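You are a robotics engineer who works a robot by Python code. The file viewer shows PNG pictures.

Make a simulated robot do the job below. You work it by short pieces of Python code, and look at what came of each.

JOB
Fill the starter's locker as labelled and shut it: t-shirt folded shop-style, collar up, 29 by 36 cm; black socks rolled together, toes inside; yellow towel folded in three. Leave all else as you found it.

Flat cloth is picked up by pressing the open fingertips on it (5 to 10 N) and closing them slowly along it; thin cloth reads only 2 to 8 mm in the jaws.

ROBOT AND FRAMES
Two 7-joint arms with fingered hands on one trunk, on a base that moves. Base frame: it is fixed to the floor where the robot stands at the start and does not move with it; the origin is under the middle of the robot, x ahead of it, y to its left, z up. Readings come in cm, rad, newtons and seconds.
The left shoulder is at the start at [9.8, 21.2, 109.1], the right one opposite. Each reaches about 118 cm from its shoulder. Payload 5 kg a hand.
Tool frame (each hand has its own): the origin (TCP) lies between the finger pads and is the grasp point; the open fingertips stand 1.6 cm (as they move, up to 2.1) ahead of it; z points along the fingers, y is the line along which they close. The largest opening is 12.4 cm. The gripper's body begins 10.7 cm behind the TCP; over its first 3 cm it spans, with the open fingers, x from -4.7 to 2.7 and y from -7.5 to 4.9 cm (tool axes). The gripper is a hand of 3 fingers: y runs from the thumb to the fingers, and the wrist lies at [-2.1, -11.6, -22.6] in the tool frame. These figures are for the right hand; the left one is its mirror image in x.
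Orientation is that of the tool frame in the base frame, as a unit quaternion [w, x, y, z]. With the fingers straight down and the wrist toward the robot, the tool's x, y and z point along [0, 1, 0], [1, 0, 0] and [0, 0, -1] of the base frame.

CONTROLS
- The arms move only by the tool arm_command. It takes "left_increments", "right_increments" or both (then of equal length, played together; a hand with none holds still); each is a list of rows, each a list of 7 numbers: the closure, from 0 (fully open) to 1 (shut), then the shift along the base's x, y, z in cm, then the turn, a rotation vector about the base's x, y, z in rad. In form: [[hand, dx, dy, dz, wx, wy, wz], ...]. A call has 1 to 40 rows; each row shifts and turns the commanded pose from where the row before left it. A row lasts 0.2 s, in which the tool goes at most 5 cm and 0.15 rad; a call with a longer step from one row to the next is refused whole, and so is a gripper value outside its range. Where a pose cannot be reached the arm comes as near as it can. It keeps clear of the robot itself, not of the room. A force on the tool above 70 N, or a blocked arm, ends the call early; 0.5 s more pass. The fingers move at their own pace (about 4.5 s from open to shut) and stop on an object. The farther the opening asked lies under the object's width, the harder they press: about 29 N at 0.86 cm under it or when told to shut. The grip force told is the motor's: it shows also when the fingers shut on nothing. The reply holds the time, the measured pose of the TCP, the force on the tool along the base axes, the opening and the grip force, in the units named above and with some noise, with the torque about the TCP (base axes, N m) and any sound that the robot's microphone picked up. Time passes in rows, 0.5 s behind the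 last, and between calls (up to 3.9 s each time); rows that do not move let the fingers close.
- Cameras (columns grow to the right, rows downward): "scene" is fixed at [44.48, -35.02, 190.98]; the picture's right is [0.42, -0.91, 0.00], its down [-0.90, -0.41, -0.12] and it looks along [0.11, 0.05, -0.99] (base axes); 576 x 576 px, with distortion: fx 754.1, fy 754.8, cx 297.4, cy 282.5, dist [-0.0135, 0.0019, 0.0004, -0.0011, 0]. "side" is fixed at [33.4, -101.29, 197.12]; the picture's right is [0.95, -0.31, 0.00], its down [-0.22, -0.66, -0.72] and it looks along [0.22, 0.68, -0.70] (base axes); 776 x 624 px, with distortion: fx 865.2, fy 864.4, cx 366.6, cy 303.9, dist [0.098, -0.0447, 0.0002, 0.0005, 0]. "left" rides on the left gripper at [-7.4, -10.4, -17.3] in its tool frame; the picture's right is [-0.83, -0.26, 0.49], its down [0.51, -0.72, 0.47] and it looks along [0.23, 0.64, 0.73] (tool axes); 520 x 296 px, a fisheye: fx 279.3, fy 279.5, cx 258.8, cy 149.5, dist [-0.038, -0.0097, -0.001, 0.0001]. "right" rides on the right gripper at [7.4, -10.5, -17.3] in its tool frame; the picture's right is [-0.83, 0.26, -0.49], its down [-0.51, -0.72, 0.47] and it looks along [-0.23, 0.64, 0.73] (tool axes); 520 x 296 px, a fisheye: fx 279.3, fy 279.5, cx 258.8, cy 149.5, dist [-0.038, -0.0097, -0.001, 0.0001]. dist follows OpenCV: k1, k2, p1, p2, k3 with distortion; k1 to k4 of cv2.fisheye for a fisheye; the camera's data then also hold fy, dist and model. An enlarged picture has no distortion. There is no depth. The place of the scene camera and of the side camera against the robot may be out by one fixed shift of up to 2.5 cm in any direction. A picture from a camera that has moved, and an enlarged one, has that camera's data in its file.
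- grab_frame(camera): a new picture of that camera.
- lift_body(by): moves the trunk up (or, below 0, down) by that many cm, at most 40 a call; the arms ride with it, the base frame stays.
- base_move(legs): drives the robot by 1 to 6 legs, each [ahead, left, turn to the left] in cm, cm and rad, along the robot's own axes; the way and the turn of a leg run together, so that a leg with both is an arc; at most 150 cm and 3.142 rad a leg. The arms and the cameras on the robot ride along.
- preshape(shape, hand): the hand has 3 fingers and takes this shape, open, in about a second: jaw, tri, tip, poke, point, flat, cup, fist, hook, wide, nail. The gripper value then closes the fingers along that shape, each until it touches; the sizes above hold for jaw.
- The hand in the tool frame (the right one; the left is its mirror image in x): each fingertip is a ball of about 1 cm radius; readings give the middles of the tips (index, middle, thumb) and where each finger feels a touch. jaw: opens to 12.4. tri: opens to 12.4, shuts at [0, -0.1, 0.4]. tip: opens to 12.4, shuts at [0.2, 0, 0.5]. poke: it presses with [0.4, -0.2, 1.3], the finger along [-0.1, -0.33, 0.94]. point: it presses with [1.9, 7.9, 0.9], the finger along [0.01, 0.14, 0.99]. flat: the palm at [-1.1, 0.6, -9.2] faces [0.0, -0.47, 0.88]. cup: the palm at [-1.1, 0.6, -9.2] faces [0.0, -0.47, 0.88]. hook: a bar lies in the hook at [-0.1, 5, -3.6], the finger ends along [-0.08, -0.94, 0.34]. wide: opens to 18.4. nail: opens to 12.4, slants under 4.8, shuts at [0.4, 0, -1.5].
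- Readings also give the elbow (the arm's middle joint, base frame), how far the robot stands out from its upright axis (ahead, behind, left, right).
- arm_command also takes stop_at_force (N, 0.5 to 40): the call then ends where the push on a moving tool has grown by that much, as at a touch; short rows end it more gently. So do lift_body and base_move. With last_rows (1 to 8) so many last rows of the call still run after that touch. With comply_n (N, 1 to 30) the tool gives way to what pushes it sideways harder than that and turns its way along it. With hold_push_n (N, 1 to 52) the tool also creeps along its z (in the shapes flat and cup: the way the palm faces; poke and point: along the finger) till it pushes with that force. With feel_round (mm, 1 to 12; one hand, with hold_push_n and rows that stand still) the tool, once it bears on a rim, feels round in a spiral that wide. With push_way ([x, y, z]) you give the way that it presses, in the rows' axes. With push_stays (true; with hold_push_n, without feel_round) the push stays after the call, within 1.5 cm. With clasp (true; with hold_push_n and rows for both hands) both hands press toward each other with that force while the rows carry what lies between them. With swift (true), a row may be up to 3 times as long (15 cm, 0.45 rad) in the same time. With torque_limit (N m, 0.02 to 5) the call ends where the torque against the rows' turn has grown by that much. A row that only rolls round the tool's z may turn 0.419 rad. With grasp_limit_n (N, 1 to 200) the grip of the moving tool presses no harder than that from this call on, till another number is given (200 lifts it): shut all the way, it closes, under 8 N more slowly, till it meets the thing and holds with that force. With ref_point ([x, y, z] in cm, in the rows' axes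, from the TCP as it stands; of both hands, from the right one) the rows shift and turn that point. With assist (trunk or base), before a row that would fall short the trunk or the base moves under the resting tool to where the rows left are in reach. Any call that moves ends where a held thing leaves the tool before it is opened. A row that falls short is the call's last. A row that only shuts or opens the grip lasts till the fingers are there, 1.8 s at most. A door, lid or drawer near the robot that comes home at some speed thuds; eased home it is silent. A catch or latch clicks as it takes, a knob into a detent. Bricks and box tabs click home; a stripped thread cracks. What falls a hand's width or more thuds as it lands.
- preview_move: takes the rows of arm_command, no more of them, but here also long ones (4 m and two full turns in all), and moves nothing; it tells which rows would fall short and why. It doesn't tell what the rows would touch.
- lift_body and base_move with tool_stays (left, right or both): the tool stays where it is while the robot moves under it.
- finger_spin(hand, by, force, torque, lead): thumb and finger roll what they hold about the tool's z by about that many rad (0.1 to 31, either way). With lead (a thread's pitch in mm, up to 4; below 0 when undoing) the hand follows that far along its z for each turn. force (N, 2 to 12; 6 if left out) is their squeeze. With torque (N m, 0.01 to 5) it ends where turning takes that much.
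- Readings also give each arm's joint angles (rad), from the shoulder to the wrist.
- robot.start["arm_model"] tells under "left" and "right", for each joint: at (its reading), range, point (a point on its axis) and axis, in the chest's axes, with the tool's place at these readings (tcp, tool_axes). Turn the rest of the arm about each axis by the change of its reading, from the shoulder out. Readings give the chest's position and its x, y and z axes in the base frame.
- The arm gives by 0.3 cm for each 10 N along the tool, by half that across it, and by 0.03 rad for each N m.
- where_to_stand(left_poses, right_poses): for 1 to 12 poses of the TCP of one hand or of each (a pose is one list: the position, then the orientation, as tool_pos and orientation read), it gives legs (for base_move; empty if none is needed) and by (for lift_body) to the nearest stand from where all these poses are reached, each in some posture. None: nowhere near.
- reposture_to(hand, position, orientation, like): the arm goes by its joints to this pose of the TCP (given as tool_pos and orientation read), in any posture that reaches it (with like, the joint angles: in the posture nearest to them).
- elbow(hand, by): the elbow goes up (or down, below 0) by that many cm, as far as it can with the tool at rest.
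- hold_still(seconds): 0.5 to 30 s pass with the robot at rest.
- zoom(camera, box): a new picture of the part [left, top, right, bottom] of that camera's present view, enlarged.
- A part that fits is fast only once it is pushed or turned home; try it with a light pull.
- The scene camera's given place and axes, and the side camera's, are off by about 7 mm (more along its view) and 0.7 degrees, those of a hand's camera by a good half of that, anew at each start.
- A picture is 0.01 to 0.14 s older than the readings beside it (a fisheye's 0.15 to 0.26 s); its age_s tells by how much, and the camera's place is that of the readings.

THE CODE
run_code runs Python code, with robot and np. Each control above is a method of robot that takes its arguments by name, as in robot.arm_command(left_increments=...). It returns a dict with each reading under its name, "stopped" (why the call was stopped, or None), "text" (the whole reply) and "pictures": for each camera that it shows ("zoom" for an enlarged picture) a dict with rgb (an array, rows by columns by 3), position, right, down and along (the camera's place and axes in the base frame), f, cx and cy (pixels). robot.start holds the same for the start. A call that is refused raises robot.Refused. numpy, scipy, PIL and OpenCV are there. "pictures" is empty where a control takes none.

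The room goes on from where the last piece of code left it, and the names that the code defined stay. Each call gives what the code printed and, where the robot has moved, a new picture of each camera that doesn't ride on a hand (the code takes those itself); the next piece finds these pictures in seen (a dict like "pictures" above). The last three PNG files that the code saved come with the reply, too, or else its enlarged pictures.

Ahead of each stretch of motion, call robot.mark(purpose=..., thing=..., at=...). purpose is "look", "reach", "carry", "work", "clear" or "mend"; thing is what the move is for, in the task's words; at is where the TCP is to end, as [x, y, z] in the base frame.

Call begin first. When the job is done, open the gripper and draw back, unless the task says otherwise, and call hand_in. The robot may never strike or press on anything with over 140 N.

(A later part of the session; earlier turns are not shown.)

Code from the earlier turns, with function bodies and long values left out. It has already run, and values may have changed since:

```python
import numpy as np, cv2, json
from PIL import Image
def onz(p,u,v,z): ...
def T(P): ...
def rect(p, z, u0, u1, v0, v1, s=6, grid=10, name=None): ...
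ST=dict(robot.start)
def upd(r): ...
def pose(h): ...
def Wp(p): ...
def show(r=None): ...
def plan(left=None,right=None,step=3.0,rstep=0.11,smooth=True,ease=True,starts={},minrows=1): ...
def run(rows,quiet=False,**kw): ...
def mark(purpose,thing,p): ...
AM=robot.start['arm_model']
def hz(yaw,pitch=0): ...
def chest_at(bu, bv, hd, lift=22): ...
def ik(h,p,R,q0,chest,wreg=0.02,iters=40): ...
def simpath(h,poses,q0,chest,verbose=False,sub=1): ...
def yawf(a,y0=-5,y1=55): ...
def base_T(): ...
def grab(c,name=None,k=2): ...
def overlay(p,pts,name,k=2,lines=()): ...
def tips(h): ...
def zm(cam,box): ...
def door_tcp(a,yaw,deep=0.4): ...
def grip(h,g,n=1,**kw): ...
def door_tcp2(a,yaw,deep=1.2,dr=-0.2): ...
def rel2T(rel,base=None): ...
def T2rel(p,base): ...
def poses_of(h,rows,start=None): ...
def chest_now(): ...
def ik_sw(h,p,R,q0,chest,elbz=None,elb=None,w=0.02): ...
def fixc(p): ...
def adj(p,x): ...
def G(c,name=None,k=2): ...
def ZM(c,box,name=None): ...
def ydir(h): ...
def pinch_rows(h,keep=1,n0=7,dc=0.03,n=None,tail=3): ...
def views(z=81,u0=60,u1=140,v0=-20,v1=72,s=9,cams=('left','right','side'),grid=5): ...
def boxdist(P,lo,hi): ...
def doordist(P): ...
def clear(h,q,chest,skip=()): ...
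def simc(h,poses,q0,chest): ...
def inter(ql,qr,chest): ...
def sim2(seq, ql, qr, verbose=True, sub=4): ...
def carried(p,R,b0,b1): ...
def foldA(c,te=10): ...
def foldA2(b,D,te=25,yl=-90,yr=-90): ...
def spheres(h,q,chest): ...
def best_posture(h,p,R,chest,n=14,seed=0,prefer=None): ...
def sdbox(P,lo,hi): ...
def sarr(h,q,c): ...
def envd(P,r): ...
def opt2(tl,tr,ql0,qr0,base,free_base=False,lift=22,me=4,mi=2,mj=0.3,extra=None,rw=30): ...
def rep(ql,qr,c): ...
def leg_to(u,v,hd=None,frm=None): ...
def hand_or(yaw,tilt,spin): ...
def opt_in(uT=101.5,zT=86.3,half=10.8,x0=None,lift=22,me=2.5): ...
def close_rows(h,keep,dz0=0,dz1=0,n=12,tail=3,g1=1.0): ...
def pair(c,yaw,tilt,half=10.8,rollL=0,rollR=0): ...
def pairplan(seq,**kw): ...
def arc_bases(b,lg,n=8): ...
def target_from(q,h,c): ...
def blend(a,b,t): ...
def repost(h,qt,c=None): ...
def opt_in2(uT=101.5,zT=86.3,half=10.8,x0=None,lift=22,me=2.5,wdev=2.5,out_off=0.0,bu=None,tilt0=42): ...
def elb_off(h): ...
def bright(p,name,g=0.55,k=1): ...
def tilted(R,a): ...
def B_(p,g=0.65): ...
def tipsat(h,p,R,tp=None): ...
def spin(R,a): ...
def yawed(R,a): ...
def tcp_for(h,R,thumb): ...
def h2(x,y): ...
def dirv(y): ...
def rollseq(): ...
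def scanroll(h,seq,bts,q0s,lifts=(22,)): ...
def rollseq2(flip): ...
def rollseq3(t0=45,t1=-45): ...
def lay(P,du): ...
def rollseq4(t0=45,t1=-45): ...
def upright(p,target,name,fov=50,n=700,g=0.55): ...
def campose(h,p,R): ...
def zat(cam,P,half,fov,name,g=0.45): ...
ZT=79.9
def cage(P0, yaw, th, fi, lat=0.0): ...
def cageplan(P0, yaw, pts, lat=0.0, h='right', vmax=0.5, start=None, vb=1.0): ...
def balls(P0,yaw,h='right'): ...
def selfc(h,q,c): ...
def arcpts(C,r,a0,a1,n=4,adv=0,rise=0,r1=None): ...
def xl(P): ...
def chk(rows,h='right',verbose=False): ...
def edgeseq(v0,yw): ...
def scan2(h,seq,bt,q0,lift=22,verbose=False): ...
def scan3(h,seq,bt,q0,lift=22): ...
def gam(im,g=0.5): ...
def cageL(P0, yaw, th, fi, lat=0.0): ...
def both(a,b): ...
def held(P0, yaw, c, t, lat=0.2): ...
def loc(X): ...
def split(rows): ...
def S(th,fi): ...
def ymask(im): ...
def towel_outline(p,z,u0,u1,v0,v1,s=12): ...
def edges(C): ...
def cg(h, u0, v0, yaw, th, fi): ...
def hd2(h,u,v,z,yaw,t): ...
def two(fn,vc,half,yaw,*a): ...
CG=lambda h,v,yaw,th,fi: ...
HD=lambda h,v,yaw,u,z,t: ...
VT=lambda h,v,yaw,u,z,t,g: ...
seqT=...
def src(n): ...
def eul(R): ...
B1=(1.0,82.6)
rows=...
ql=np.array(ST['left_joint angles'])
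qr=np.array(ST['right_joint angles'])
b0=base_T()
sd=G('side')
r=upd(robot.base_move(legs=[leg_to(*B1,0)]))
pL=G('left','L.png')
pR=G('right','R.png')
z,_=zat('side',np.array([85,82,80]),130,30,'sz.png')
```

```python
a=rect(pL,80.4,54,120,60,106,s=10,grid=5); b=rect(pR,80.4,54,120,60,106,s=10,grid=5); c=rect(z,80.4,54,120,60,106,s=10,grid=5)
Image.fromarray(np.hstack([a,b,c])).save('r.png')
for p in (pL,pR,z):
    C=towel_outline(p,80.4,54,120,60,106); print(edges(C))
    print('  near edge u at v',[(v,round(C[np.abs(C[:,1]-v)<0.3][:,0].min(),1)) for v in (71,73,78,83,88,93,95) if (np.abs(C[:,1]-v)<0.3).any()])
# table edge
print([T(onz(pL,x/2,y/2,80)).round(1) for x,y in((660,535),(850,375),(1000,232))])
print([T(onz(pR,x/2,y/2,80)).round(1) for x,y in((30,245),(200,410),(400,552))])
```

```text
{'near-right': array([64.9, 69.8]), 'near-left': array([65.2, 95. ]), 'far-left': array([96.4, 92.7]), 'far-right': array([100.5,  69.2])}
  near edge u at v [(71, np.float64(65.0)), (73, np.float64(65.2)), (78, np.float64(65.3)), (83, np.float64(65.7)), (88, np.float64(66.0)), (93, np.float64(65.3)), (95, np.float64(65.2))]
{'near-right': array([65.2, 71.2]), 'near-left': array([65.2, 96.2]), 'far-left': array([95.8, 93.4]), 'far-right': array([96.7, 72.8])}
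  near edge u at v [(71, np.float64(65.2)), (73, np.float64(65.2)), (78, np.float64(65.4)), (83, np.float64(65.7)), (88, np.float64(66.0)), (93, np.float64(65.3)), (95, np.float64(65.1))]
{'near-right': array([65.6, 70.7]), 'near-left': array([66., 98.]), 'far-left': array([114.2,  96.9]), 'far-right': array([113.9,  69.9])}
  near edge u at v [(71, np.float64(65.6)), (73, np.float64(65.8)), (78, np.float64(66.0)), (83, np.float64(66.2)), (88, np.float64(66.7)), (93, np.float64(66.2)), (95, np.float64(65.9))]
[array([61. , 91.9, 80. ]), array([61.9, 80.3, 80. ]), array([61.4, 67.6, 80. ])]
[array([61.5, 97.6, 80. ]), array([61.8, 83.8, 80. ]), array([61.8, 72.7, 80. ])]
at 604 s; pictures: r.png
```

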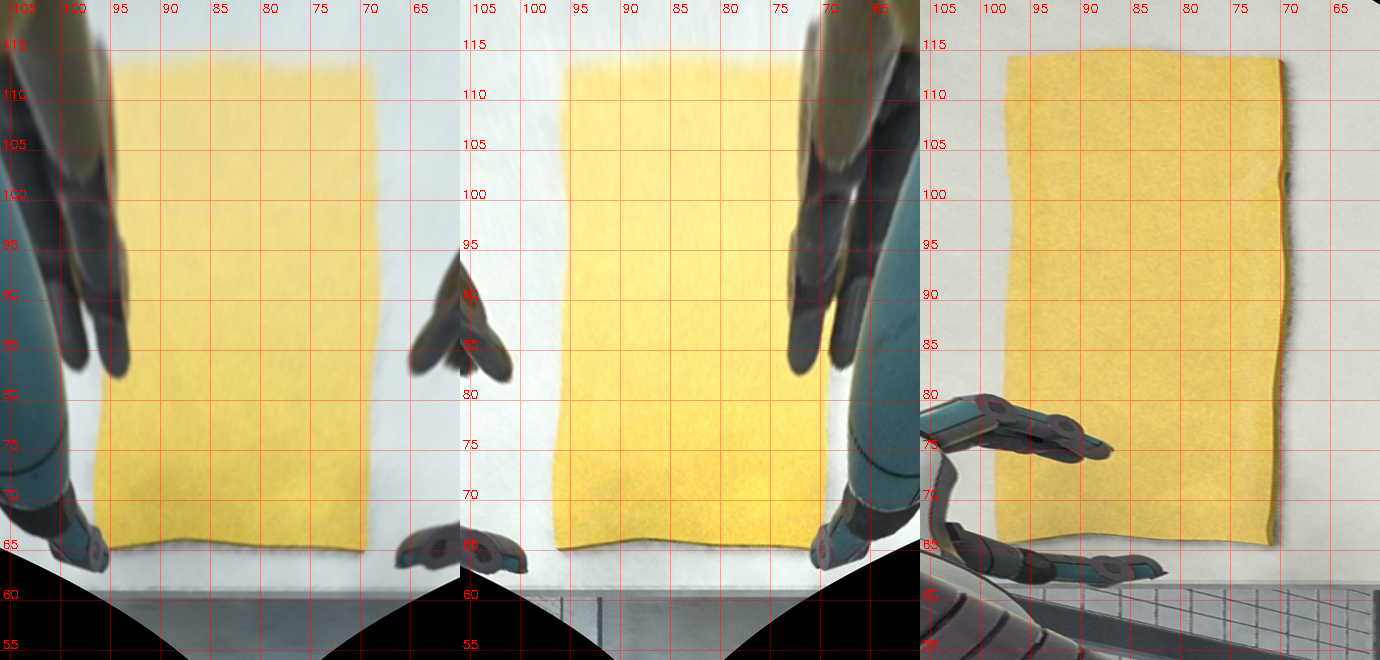

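```python
UE=61.3; VC=83.1; HALF=10.8; YW=8
def cg2(th,fi,half=None,ue=None,vc=None,dz=(0,0),dx=(0,0)):
    half=half or HALF; ue=ue or UE; vc=vc or VC
    s=np.sin(np.radians(YW))*fi[0]
    L=cg('left',ue+dx[0],vc+half+s,-YW,th,fi); Rr=cg('right',ue+dx[1],vc-half-s,YW,th,fi)
    return (L[0]+[0,0,dz[0]],L[1],L[2]),(Rr[0]+[0,0,dz[1]],Rr[1],Rr[2])
def bl():
    for h in('left','right'):
        t=tips(h)-[UE,0,ZT]; print(' ',h,'idx',t[0].round(2),'mid',t[1].round(2),'th',t[2].round(2))
w1=cg2((-1.9,-0.6),(8.3,3.3),half=10.6)
w2=cg2((-1.9,-2.0),(8.3,1.9),half=10.6)
rows=plan(left=[w1[0],w2[0]],right=[w1[1],w2[1]],step=2.0)
chk(rows)
mark('reach','yellow towel',w2[1][0])
r=run(rows,quiet=True)
w3=cg2((-1.9,-2.7),(8.3,1.2),half=10.6)
print(r['stopped'],[T(ST[h+'_force']).round(1) for h in('left','right')]); bl()
F0={h:T(ST[h+'_force']) for h in('left','right')}
if not r['stopped'] and max(F0['left'][2],F0['right'][2])<3:
    rows=plan(left=[w3[0]],right=[w3[1]],step=0.2,ease=False)
    r=run(rows,stop_at_force=3); bl()
```

```text
6 rows {'err': 0, 'inter': 6.0, 'env': 99, 'margin': 0.31, 'selfc': 8.7}
None [array([-0.6, -0.4, -0.3]), array([0.2, 0.4, 1.4])]
  left idx [ 8.11 92.76  1.86] mid [ 8.44 95.24  1.8 ] th [-2.04 95.17 -1.91]
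  right idx [ 8.01 73.36  1.77] mid [ 8.26 70.85  1.81] th [-2.2  70.96 -1.92]
t 607.3 stopped: stopped in row 4 (left hand): the force on the tool changed by as much as was asked; the commanded pose now lies on the row's line, as far along as the tool got | base [-13.03, 81.89, 0.169] trunk [-49.9, 6.4]
 left: p [64.34 94.46 79.9 ] y [ 0.92 -0.13  0.36] z [ 0.36 -0.05 -0.93] F [-0.6 -0.2  0.8] w 9.2 gf 0.1 elb [ 20. 135.  97.] q [ 0.64  0.76 -0.89  2.09 -0.15 -1.01  1.08]
 right: p [64.29 71.72 79.89] y [0.92 0.13 0.36] z [ 0.36  0.05 -0.93] F [0.3 0.5 2.1] w 8.93 gf 0.1 elb [ 37.  28. 117.] q [ 1.52  0.84 -1.96  2.08 -0.17 -1.13  1.81]
  > stopped in row 4 (left hand): the force on the tool changed by as much as was asked; the commanded pose now lies on the row's line, as far along as the tool got
  left idx [ 8.12 92.79  1.52] mid [ 8.55 95.24  1.49] th [-2.03 95.25 -2.3 ]
  right idx [ 8.06 73.23  1.48] mid [ 8.45 70.99  1.49] th [-2.13 70.95 -2.27]
at 607 s; pictures: scene, side
```

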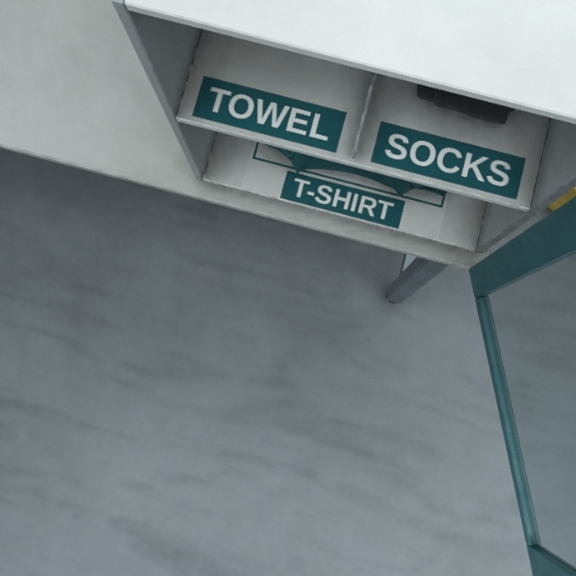

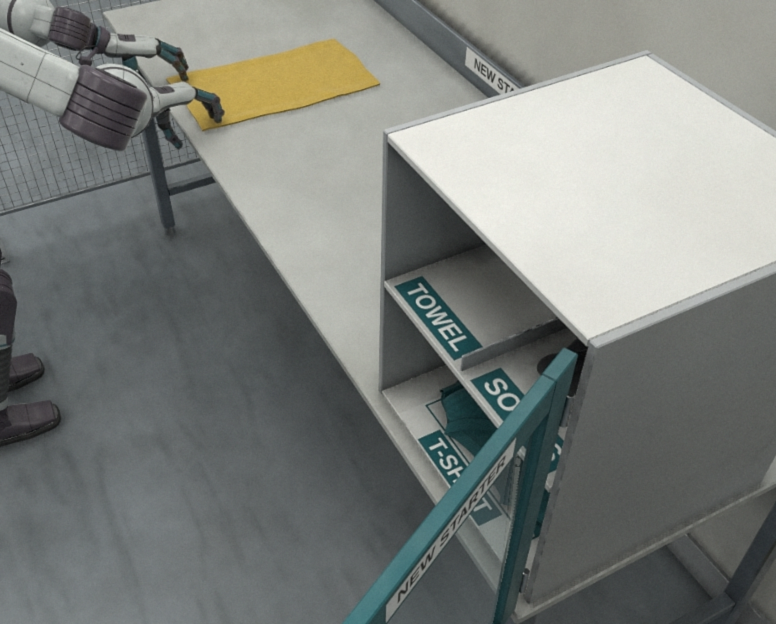

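```python
def cageplan2(pts,vmax=0.5,vb=1.0,**kw):
    # pts: (th,fi,half)
    cur={h:pose(h) for h in('left','right')}; rows={'left_increments':[],'right_increments':[]}
    A=[np.r_[p[0],p[1],p[2]] for p in pts]
    f=lambda a: cg2(a[:2],a[2:4],half=a[4],**kw)
    for a,b in zip(A[:-1],A[1:]):
        ca,cb=f(a)[1],f(b)[1]
        n=int(np.ceil(max(abs(cb[2]-ca[2])*12.25/vmax,(cb[1]*ca[1].inv()).magnitude()/0.12,np.linalg.norm((b-a)[:2])/vb,np.linalg.norm((b-a)[2:4])/vb,1)))
        for k in range(1,n+1):
            for h,(q,Rq,gq) in zip(('left','right'),f(a+(b-a)*k/n)):
                p,R=cur[h]; rows[h+'_increments'].append([gq,*map(float,Wp(q-p)),*map(float,(Rq*R.inv()).as_rotvec())]); cur[h]=(q,Rq)
    return rows
rows=cageplan2([((-1.9,-2.3),(8.3,1.5),10.6),((-1.9,-2.4),(8.3,1.3),10.6),((-1.8,-2.3),(2.0,1.33),10.85)])
chk(rows)
mark('work','yellow towel',cg2((-1.8,-2.3),(2.0,1.33))[1][0])
r=run(rows); bl()
pL=G('left','L.png'); pR=G('right','R.png')
z,_=zat('side',np.array([70,82,80]),70,14,'sz.png',g=0.8)
```

```text
13 rows {'err': 0, 'inter': 7.4, 'env': 99, 'margin': 0.4, 'selfc': 8.9}
t 610.4 stopped: None | base [-13.04, 81.88, 0.169] trunk [-49.9, 6.4]
 left: p [61.04 94.18 79.82] y [ 0.72 -0.1   0.69] z [ 0.68 -0.1  -0.73] F [ 0.2 -0.6  2.8] w 3.54 gf 0.1 elb [  9. 133.  93.] q [ 0.34  0.71 -0.78  2.07 -0.9  -0.77  1.46]
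 right: p [61.11 72.05 79.81] y [0.72 0.1  0.69] z [ 0.68  0.1  -0.72] F [-0.4  1.   4.2] w 3.4 gf 1.8 elb [ 34.  28. 110.] q [ 1.31  0.83 -1.98  2.06 -0.79 -1.34  2.01]
  left idx [ 1.88 92.97  1.4 ] mid [ 2.26 95.34  1.55] th [-1.95 94.43 -2.17]
  right idx [ 1.84 73.21  1.33] mid [ 2.29 70.99  1.5 ] th [-1.83 71.77 -2.22]
at 611 s; pictures: scene, side, L.png, R.png, sz.png
```

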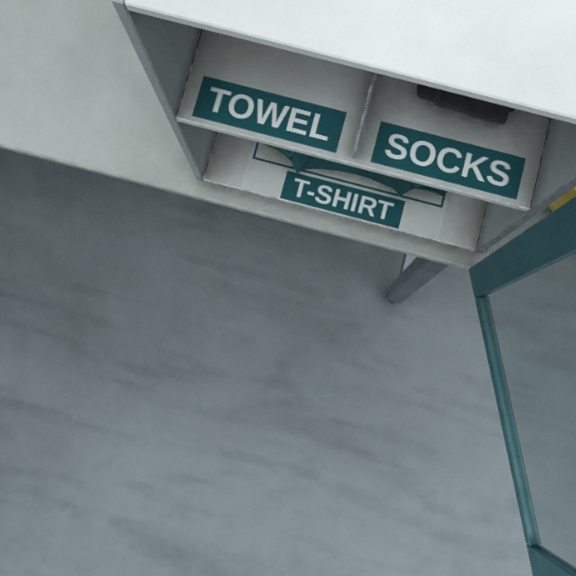

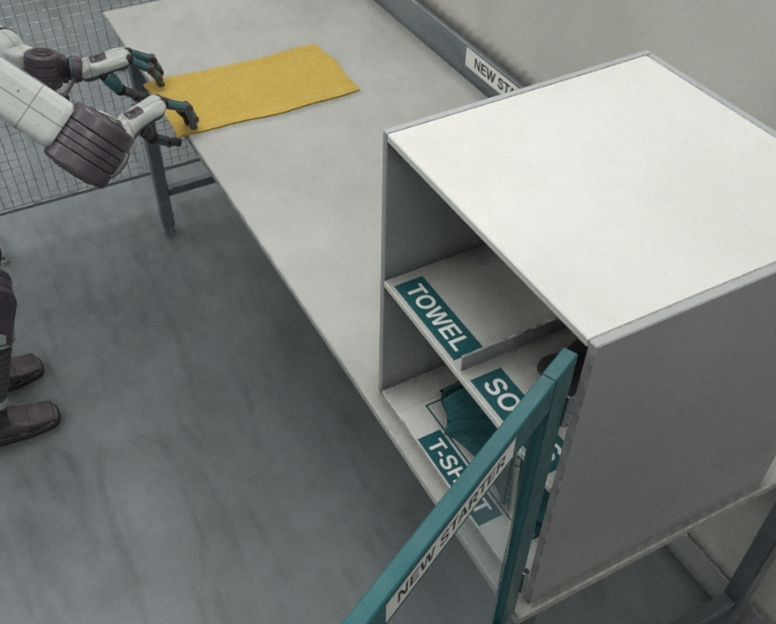

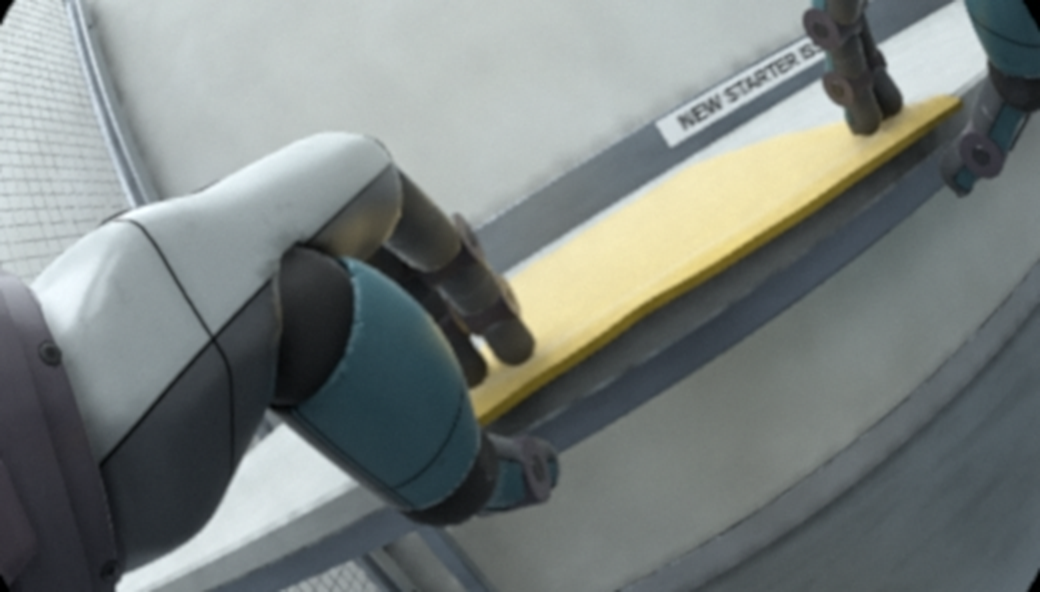

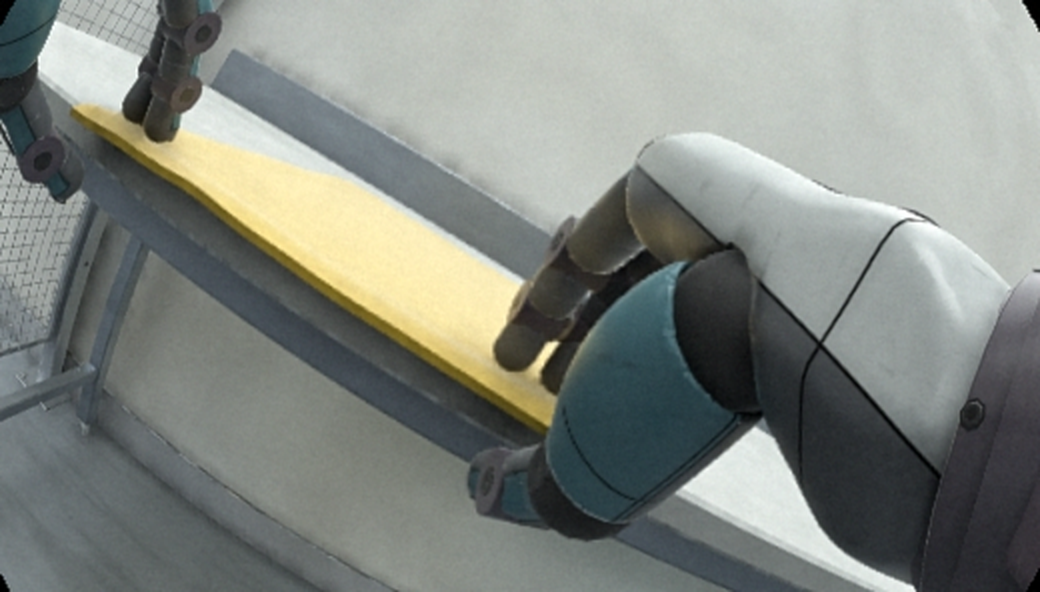

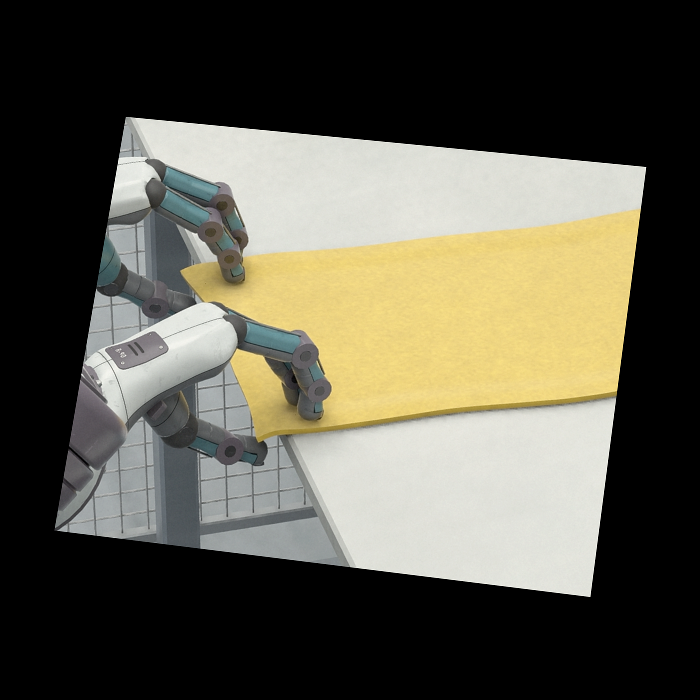

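```python
zs,_=zat('side',np.array([85,82,80]),130,30,'sz0.png')
C=towel_outline(zs,80.4,54,120,60,106); print(edges(C))
print(np.array(AM['right']['range']).T)
ql=np.array(ST['left_joint angles']);qr=np.array(ST['right_joint angles']);c=chest_now()
def hd_2(u,z,t,yaw,half=HALF,vc=VC,g=1): 
    L=hd2('left',u,vc+half,z,-yaw,t);Rr=hd2('right',u,vc-half,z,yaw,t);return (L[0],L[1],g),(Rr[0],Rr[1],g)
S=[cg2((-1.5,0),(0,1.7),half=10.85),hd_2(59.5,6,35,8,10.9),hd_2(59.5,11.5,15,8,10.9),hd_2(66,11,-12,2,10.9),hd_2(73,8,-35,-4,10.9),hd_2(78.5,3.5,-50,-6,10.9)]
print(sim2([(c,s[0][:2],s[1][:2]) for s in S],ql,qr,verbose=True)[0])
```

```text
{'near-right': array([59.4, 70.1]), 'near-left': array([60. , 97.8]), 'far-left': array([108.2,  96.9]), 'far-right': array([107.8,  69.7])}
[[-1.15 -0.4  -2.57  0.03 -2.86 -2.01 -3.  ]
 [ 2.97  2.57  2.57  2.51  2.86  2.01  3.  ]]
   l [60. 94. 81.] err 0.0 q [ 0.3  0.7 -0.8  2.1 -1.1 -0.7  1.6] elb [  7. 133.  93.] m0.44j4 {}
   r [60. 72. 81.] err 0.0 q [ 1.2  0.8 -1.9  2.1 -0.9 -1.4  2. ] elb [ 32.  28. 109.] m0.45j4 {}
   inter (8.0, 'cam', 'cam')
   l [59. 94. 86.] err 0.0 q [ 0.4  0.8 -0.8  2.3 -0.5 -1.   1.2] elb [ 12. 136.  96.] m0.24j4 {}
   r [59. 72. 86.] err 0.0 q [ 1.4  0.9 -1.9  2.3 -0.5 -1.3  1.8] elb [ 33.  26. 114.] m0.25j4 {}
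   inter (7.4, 'cam', 'cam')
   l [59. 94. 92.] err 0.0 q [ 0.7  0.8 -0.8  2.4  0.1 -1.4  0.9] elb [ 22. 136.  98.] m0.16j4 {}
   r [59. 72. 92.] err 0.0 q [ 1.6  0.9 -1.8  2.3  0.2 -1.3  1.6] elb [ 36.  25. 121.] m0.17j4 {}
   inter (6.3, 'cam', 'cam')
   l [66. 94. 91.] err 0.0 q [ 1.2  0.7 -1.   2.   0.7 -1.6  1. ] elb [ 36. 133. 106.] m0.42j6 {}
   r [66. 72. 91.] err 0.0 q [ 1.8  0.8 -1.7  2.   0.9 -1.2  1.3] elb [ 42.  30. 125.] m0.52j4 {}
   inter (2.3, 'cam', 'cam')
   l [73. 94. 88.] err 0.0 q [ 1.5  0.6 -1.3  1.5  1.2 -1.6  0.9] elb [ 45. 127. 114.] m0.44j6 {}
   r [73. 72. 88.] err 0.0 q [ 1.8  0.6 -1.7  1.5  1.4 -1.3  1. ] elb [ 48.  38. 124.] m0.70j6 {}
   inter (2.1, 'cam', 'cam')
   l [79. 94. 84.] err 0.0 q [ 1.6  0.4 -1.4  0.9  1.5 -1.6  0.7] elb [ 50. 118. 116.] m0.45j6 {}
   r [79. 72. 84.] err 0.0 q [ 1.7  0.3 -1.7  0.9  1.7 -1.5  0.7] elb [ 51.  49. 120.] m0.55j6 {}
   inter (3.4, 'cam', 'cam')
{'err': np.float64(0.0), 'inter': 2.1, 'env': 99, 'margin': np.float64(0.16)}
at 611 s; pictures: sz0.png
```

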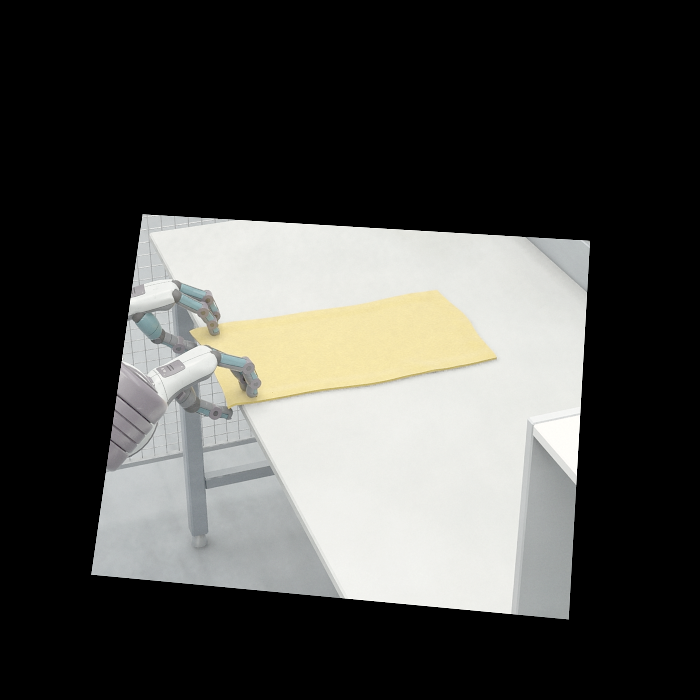

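```python
rows=cageplan2([((-1.8,-2.3),(2.0,1.33),10.85),((-1.75,-1.3),(0.9,1.35),10.9),((-1.5,0),(0.1,1.65),10.9)],vmax=0.45)
for h in('left','right'): rows[h+'_increments']+=[[1,0,0,0,0,0,0]]*3
mark('reach','yellow towel',cg2((-1.5,0),(0.1,1.65))[1][0])
r=run(rows); bl()
pL=G('left','L.png'); pR=G('right','R.png')
z,_=zat('side',np.array([66,82,80]),60,10,'sz.png',g=0.8)
```

```text
t 613.6 stopped: None | base [-13.03, 81.89, 0.169] trunk [-49.9, 6.4]
 left: p [60.33 94.14 81.14] y [ 0.68 -0.1   0.72] z [ 0.72 -0.1  -0.69] F [ 0.3 -2.8  5.6] w 0.0 gf 13.6 elb [  8. 133.  93.] q [ 0.31  0.7  -0.76  2.09 -0.98 -0.76  1.5 ]
 right: p [60.28 72.11 81.04] y [0.69 0.1  0.72] z [ 0.71  0.1  -0.7 ] F [0.5 2.6 7.4] w 0.0 gf 14.0 elb [ 34.  28. 110.] q [ 1.31  0.84 -1.99  2.09 -0.83 -1.37  2.02]
  left idx [-0.34 93.06  1.35] mid [ 0.16 95.66  1.28] th [-1.44 94.17 -0.01]
  right idx [-0.25 73.05  1.18] mid [ 0.26 70.62  1.42] th [-1.65 72.01 -0.09]
at 614 s; pictures: scene, side, L.png, R.png, sz.png
```

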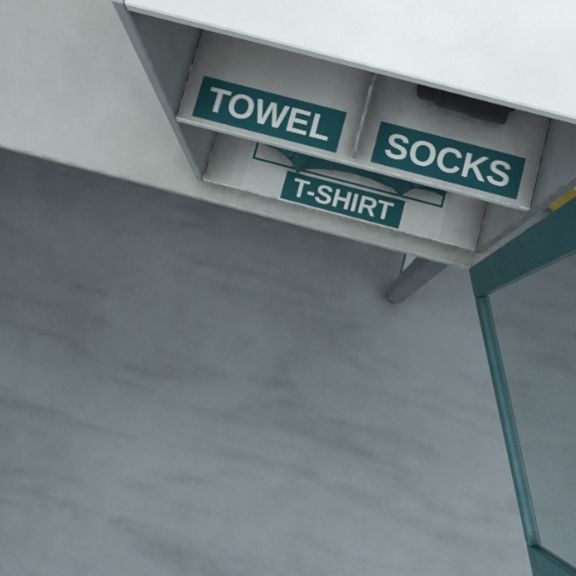

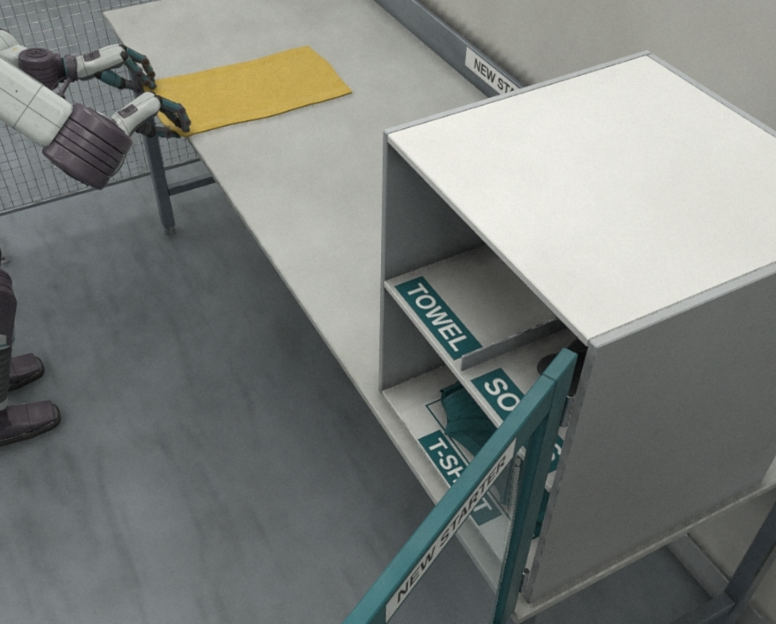

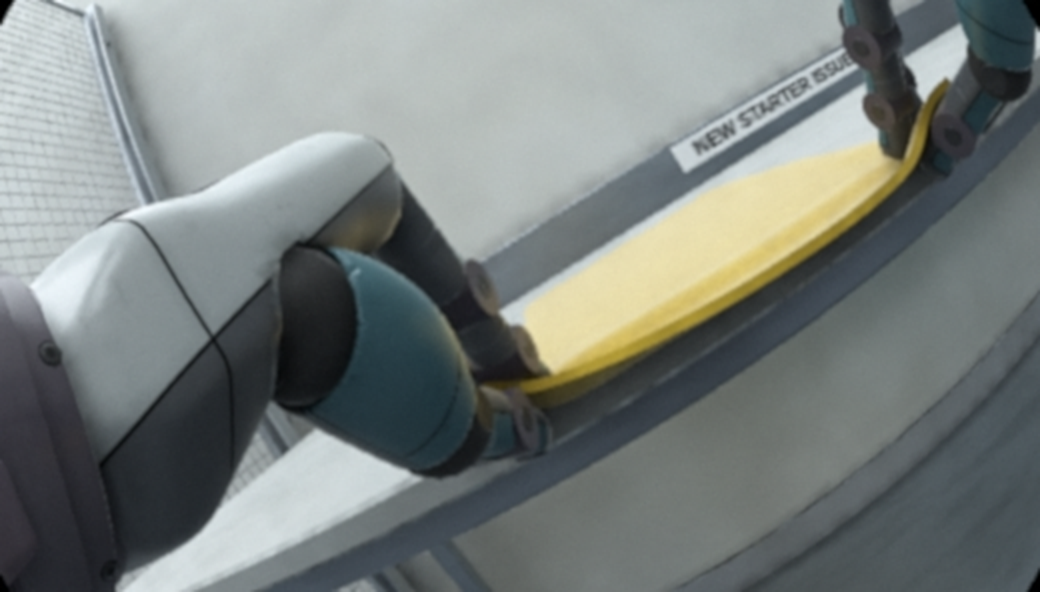

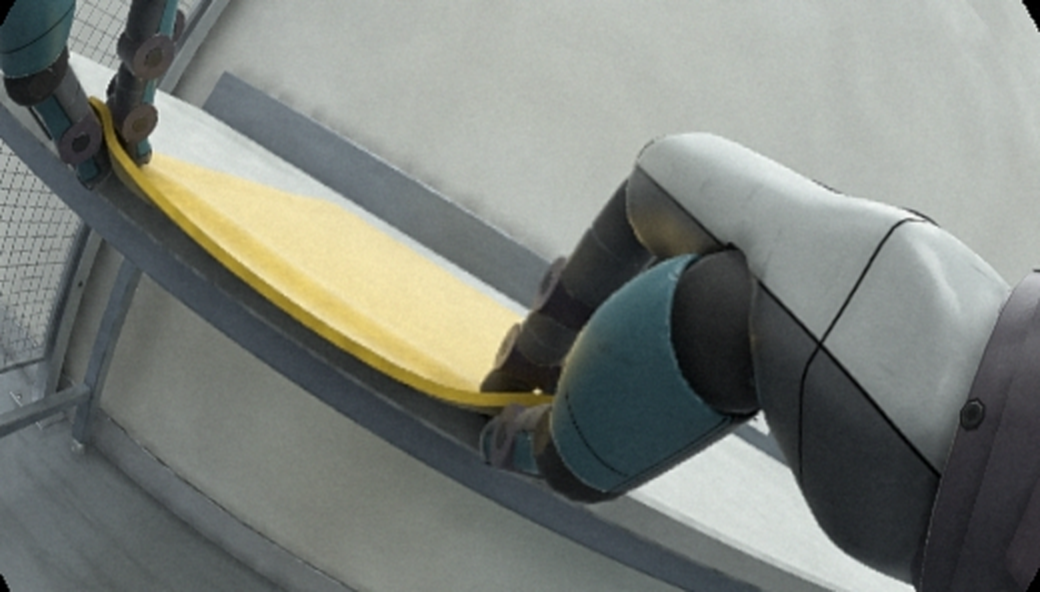

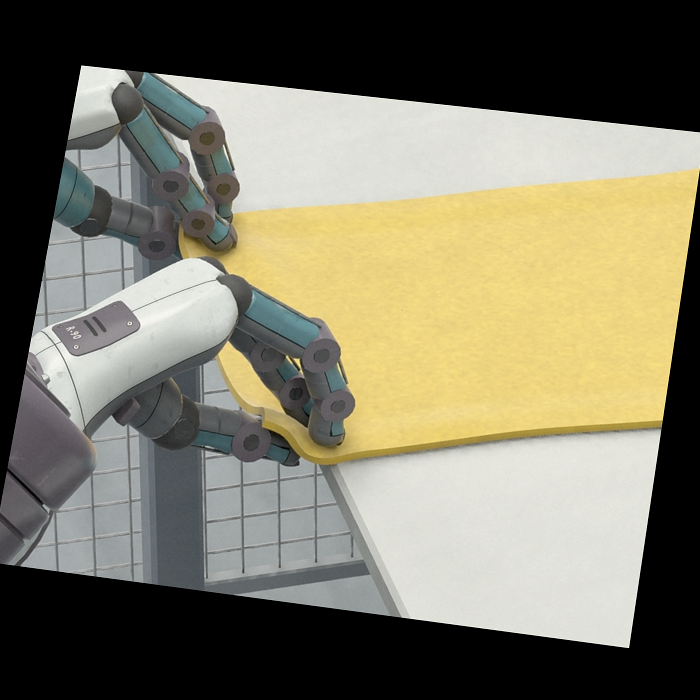

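```python
HF=11.0
S=[hd_2(60.0,5.5,36,8,HF),hd_2(60.0,11.0,15,8,HF),hd_2(66,11,-12,2,HF),hd_2(73,8.5,-35,-4,HF)]
rows=plan(left=[s[0] for s in S],right=[s[1] for s in S],step=2.0,rstep=0.10)
chk(rows)
mark('work','yellow towel',S[-1][1][0])
r=run(rows); bl()
pL=G('left','L.png'); pR=G('right','R.png')
zs,_=zat('side',np.array([80,82,83]),90,16,'sz.png',g=0.8)
C=towel_outline(zs,80.4,54,120,60,106); print(edges(C))
```

```text
17 rows {'err': 0, 'inter': 2.1, 'env': 99, 'margin': 0.17, 'selfc': 8.2}
t 617.6 stopped: None | base [-13.03, 81.89, 0.169] trunk [-49.9, 6.4]
 left: p [73.29 94.16 88.55] y [ 0.81  0.06 -0.58] z [-0.58 -0.04 -0.81] F [ 0.4 -1.5 -0.5] w 0.0 gf 14.3 elb [ 41. 121. 103.] q [ 1.17  0.41 -0.74  1.48  0.8  -1.86  0.73]
 right: p [73.34 72.01 88.59] y [ 0.82 -0.06 -0.58] z [-0.57  0.04 -0.82] F [ 0.7  2.1 -0.1] w 0.0 gf 13.7 elb [ 48.  38. 125.] q [ 1.79  0.58 -1.76  1.48  1.46 -1.29  0.99]
  left idx [12.15 93.19  7.87] mid [11.91 95.63  8.2 ] th [10.68 94.07  8.92]
  right idx [12.27 72.82  7.81] mid [12.17 70.42  7.88] th [10.72 72.09  9.13]
{'near-right': array([67.2, 70.7]), 'near-left': array([ 71.9, 106. ]), 'far-left': array([102. ,  96.8]), 'far-right': array([101.2,  69.4])}
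at 618 s; pictures: scene, side, L.png, R.png, sz.png
```

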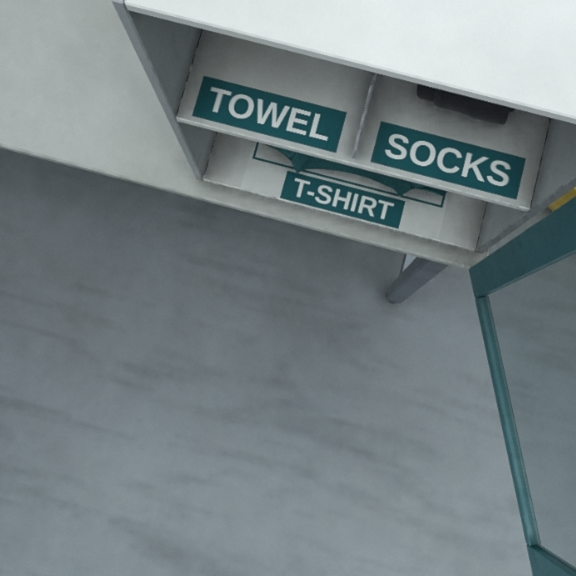

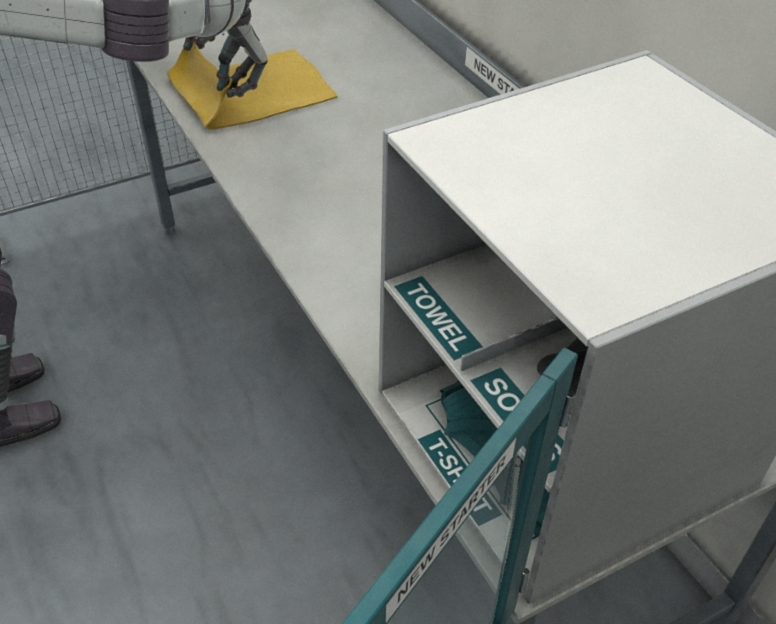

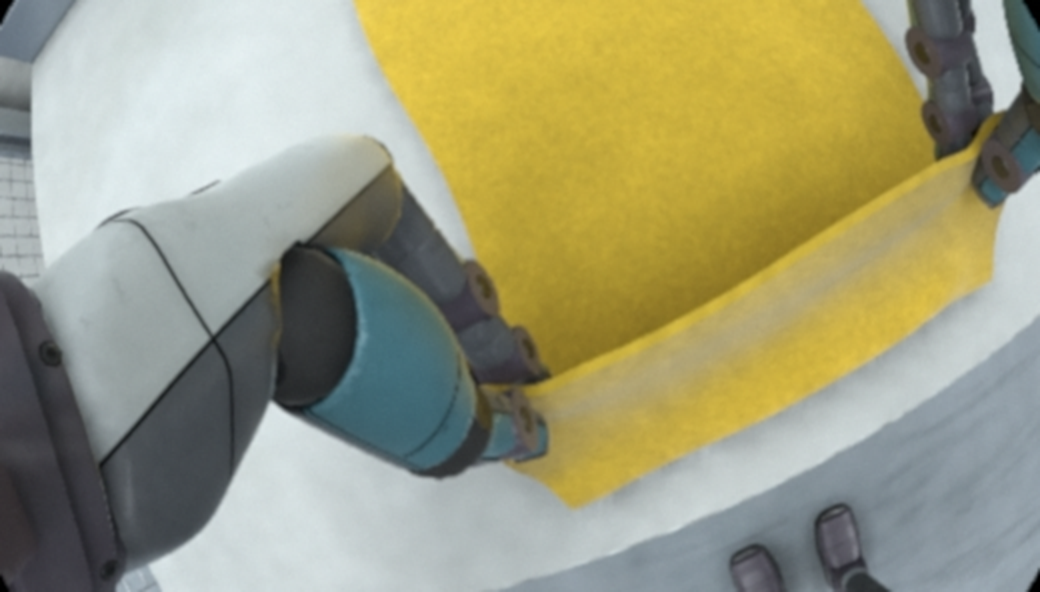

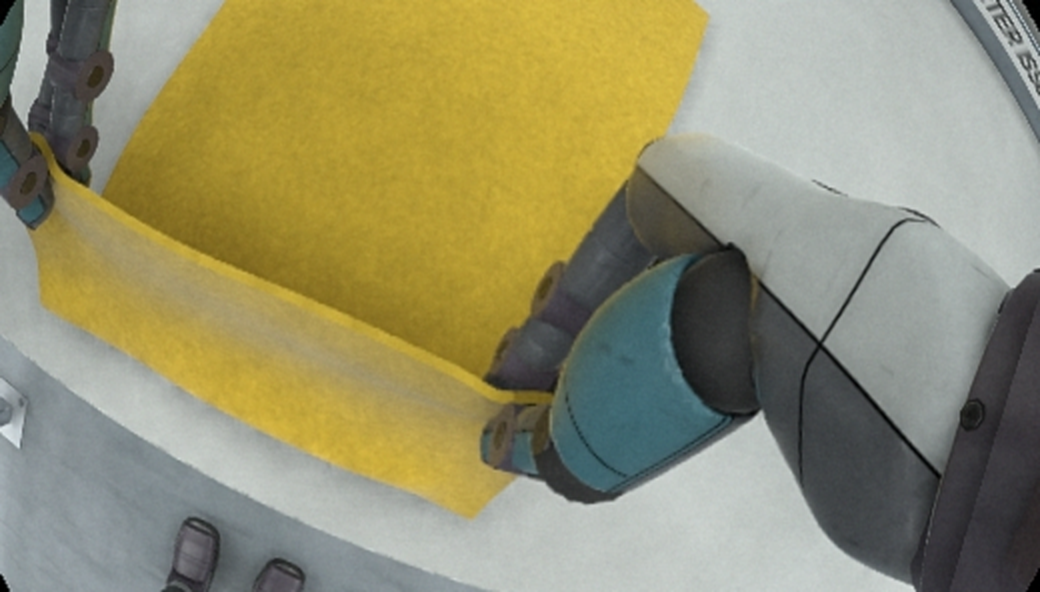

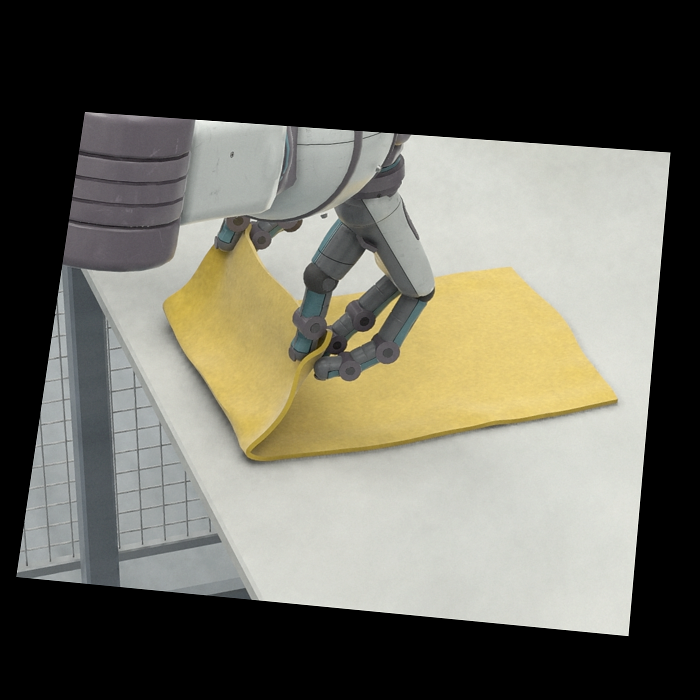

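```python
VC=83.0
S=[hd_2(77,6.0,-43,-5,HF,VC),hd_2(80.1,3.15,-48,-6,HF,VC)]
rows=plan(left=[s[0] for s in S],right=[s[1] for s in S],step=1.5,rstep=0.08)
chk(rows)
mark('work','yellow towel',S[-1][1][0])
r=run(rows,stop_at_force=6); bl()
pL=G('left'); pR=G('right')
zs,_=zat('side',np.array([82,82,82]),80,14,'sz.png',g=0.8)
C=towel_outline(zs,80.4,54,120,60,106); print(edges(C))
a=rect(pL,81,58,106,62,104,s=12,grid=5); b=rect(pR,81,58,106,62,104,s=12,grid=5); c=rect(zs,80.4,58,106,62,104,s=12,grid=5)
Image.fromarray(np.hstack([a,b,c])).save('r.png')
```

```text
8 rows {'err': 0, 'inter': 2.5, 'env': 99, 'margin': 0.4, 'selfc': 7.3}
t 622.0 stopped: None | base [-13.03, 81.88, 0.169] trunk [-49.9, 6.4]
 left: p [80.31 94.07 83.27] y [ 0.67  0.07 -0.74] z [-0.74 -0.08 -0.67] F [ 0.3 -1.2 -0.2] w 0.0 gf 14.3 elb [ 47. 112. 107.] q [ 1.32  0.23 -0.77  0.89  0.83 -1.79  0.52]
 right: p [80.32 72.03 83.4 ] y [ 0.67 -0.07 -0.74] z [-0.74  0.07 -0.67] F [ 1.2  1.5 -0.4] w 0.0 gf 13.6 elb [ 51.  50. 120.] q [ 1.68  0.33 -1.71  0.87  1.65 -1.42  0.64]
  left idx [19.03 93.05  2.64] mid [18.82 95.55  2.93] th [17.79 93.94  3.92]
  right idx [19.04 72.86  2.82] mid [18.92 70.45  2.66] th [17.83 72.14  4.22]
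{'near-right': array([69.7, 70.2]), 'near-left': array([ 70.2, 100.2]), 'far-left': array([102. ,  94.8]), 'far-right': array([101.3,  69.4])}
at 622 s; pictures: scene, side, sz.png, r.png
```

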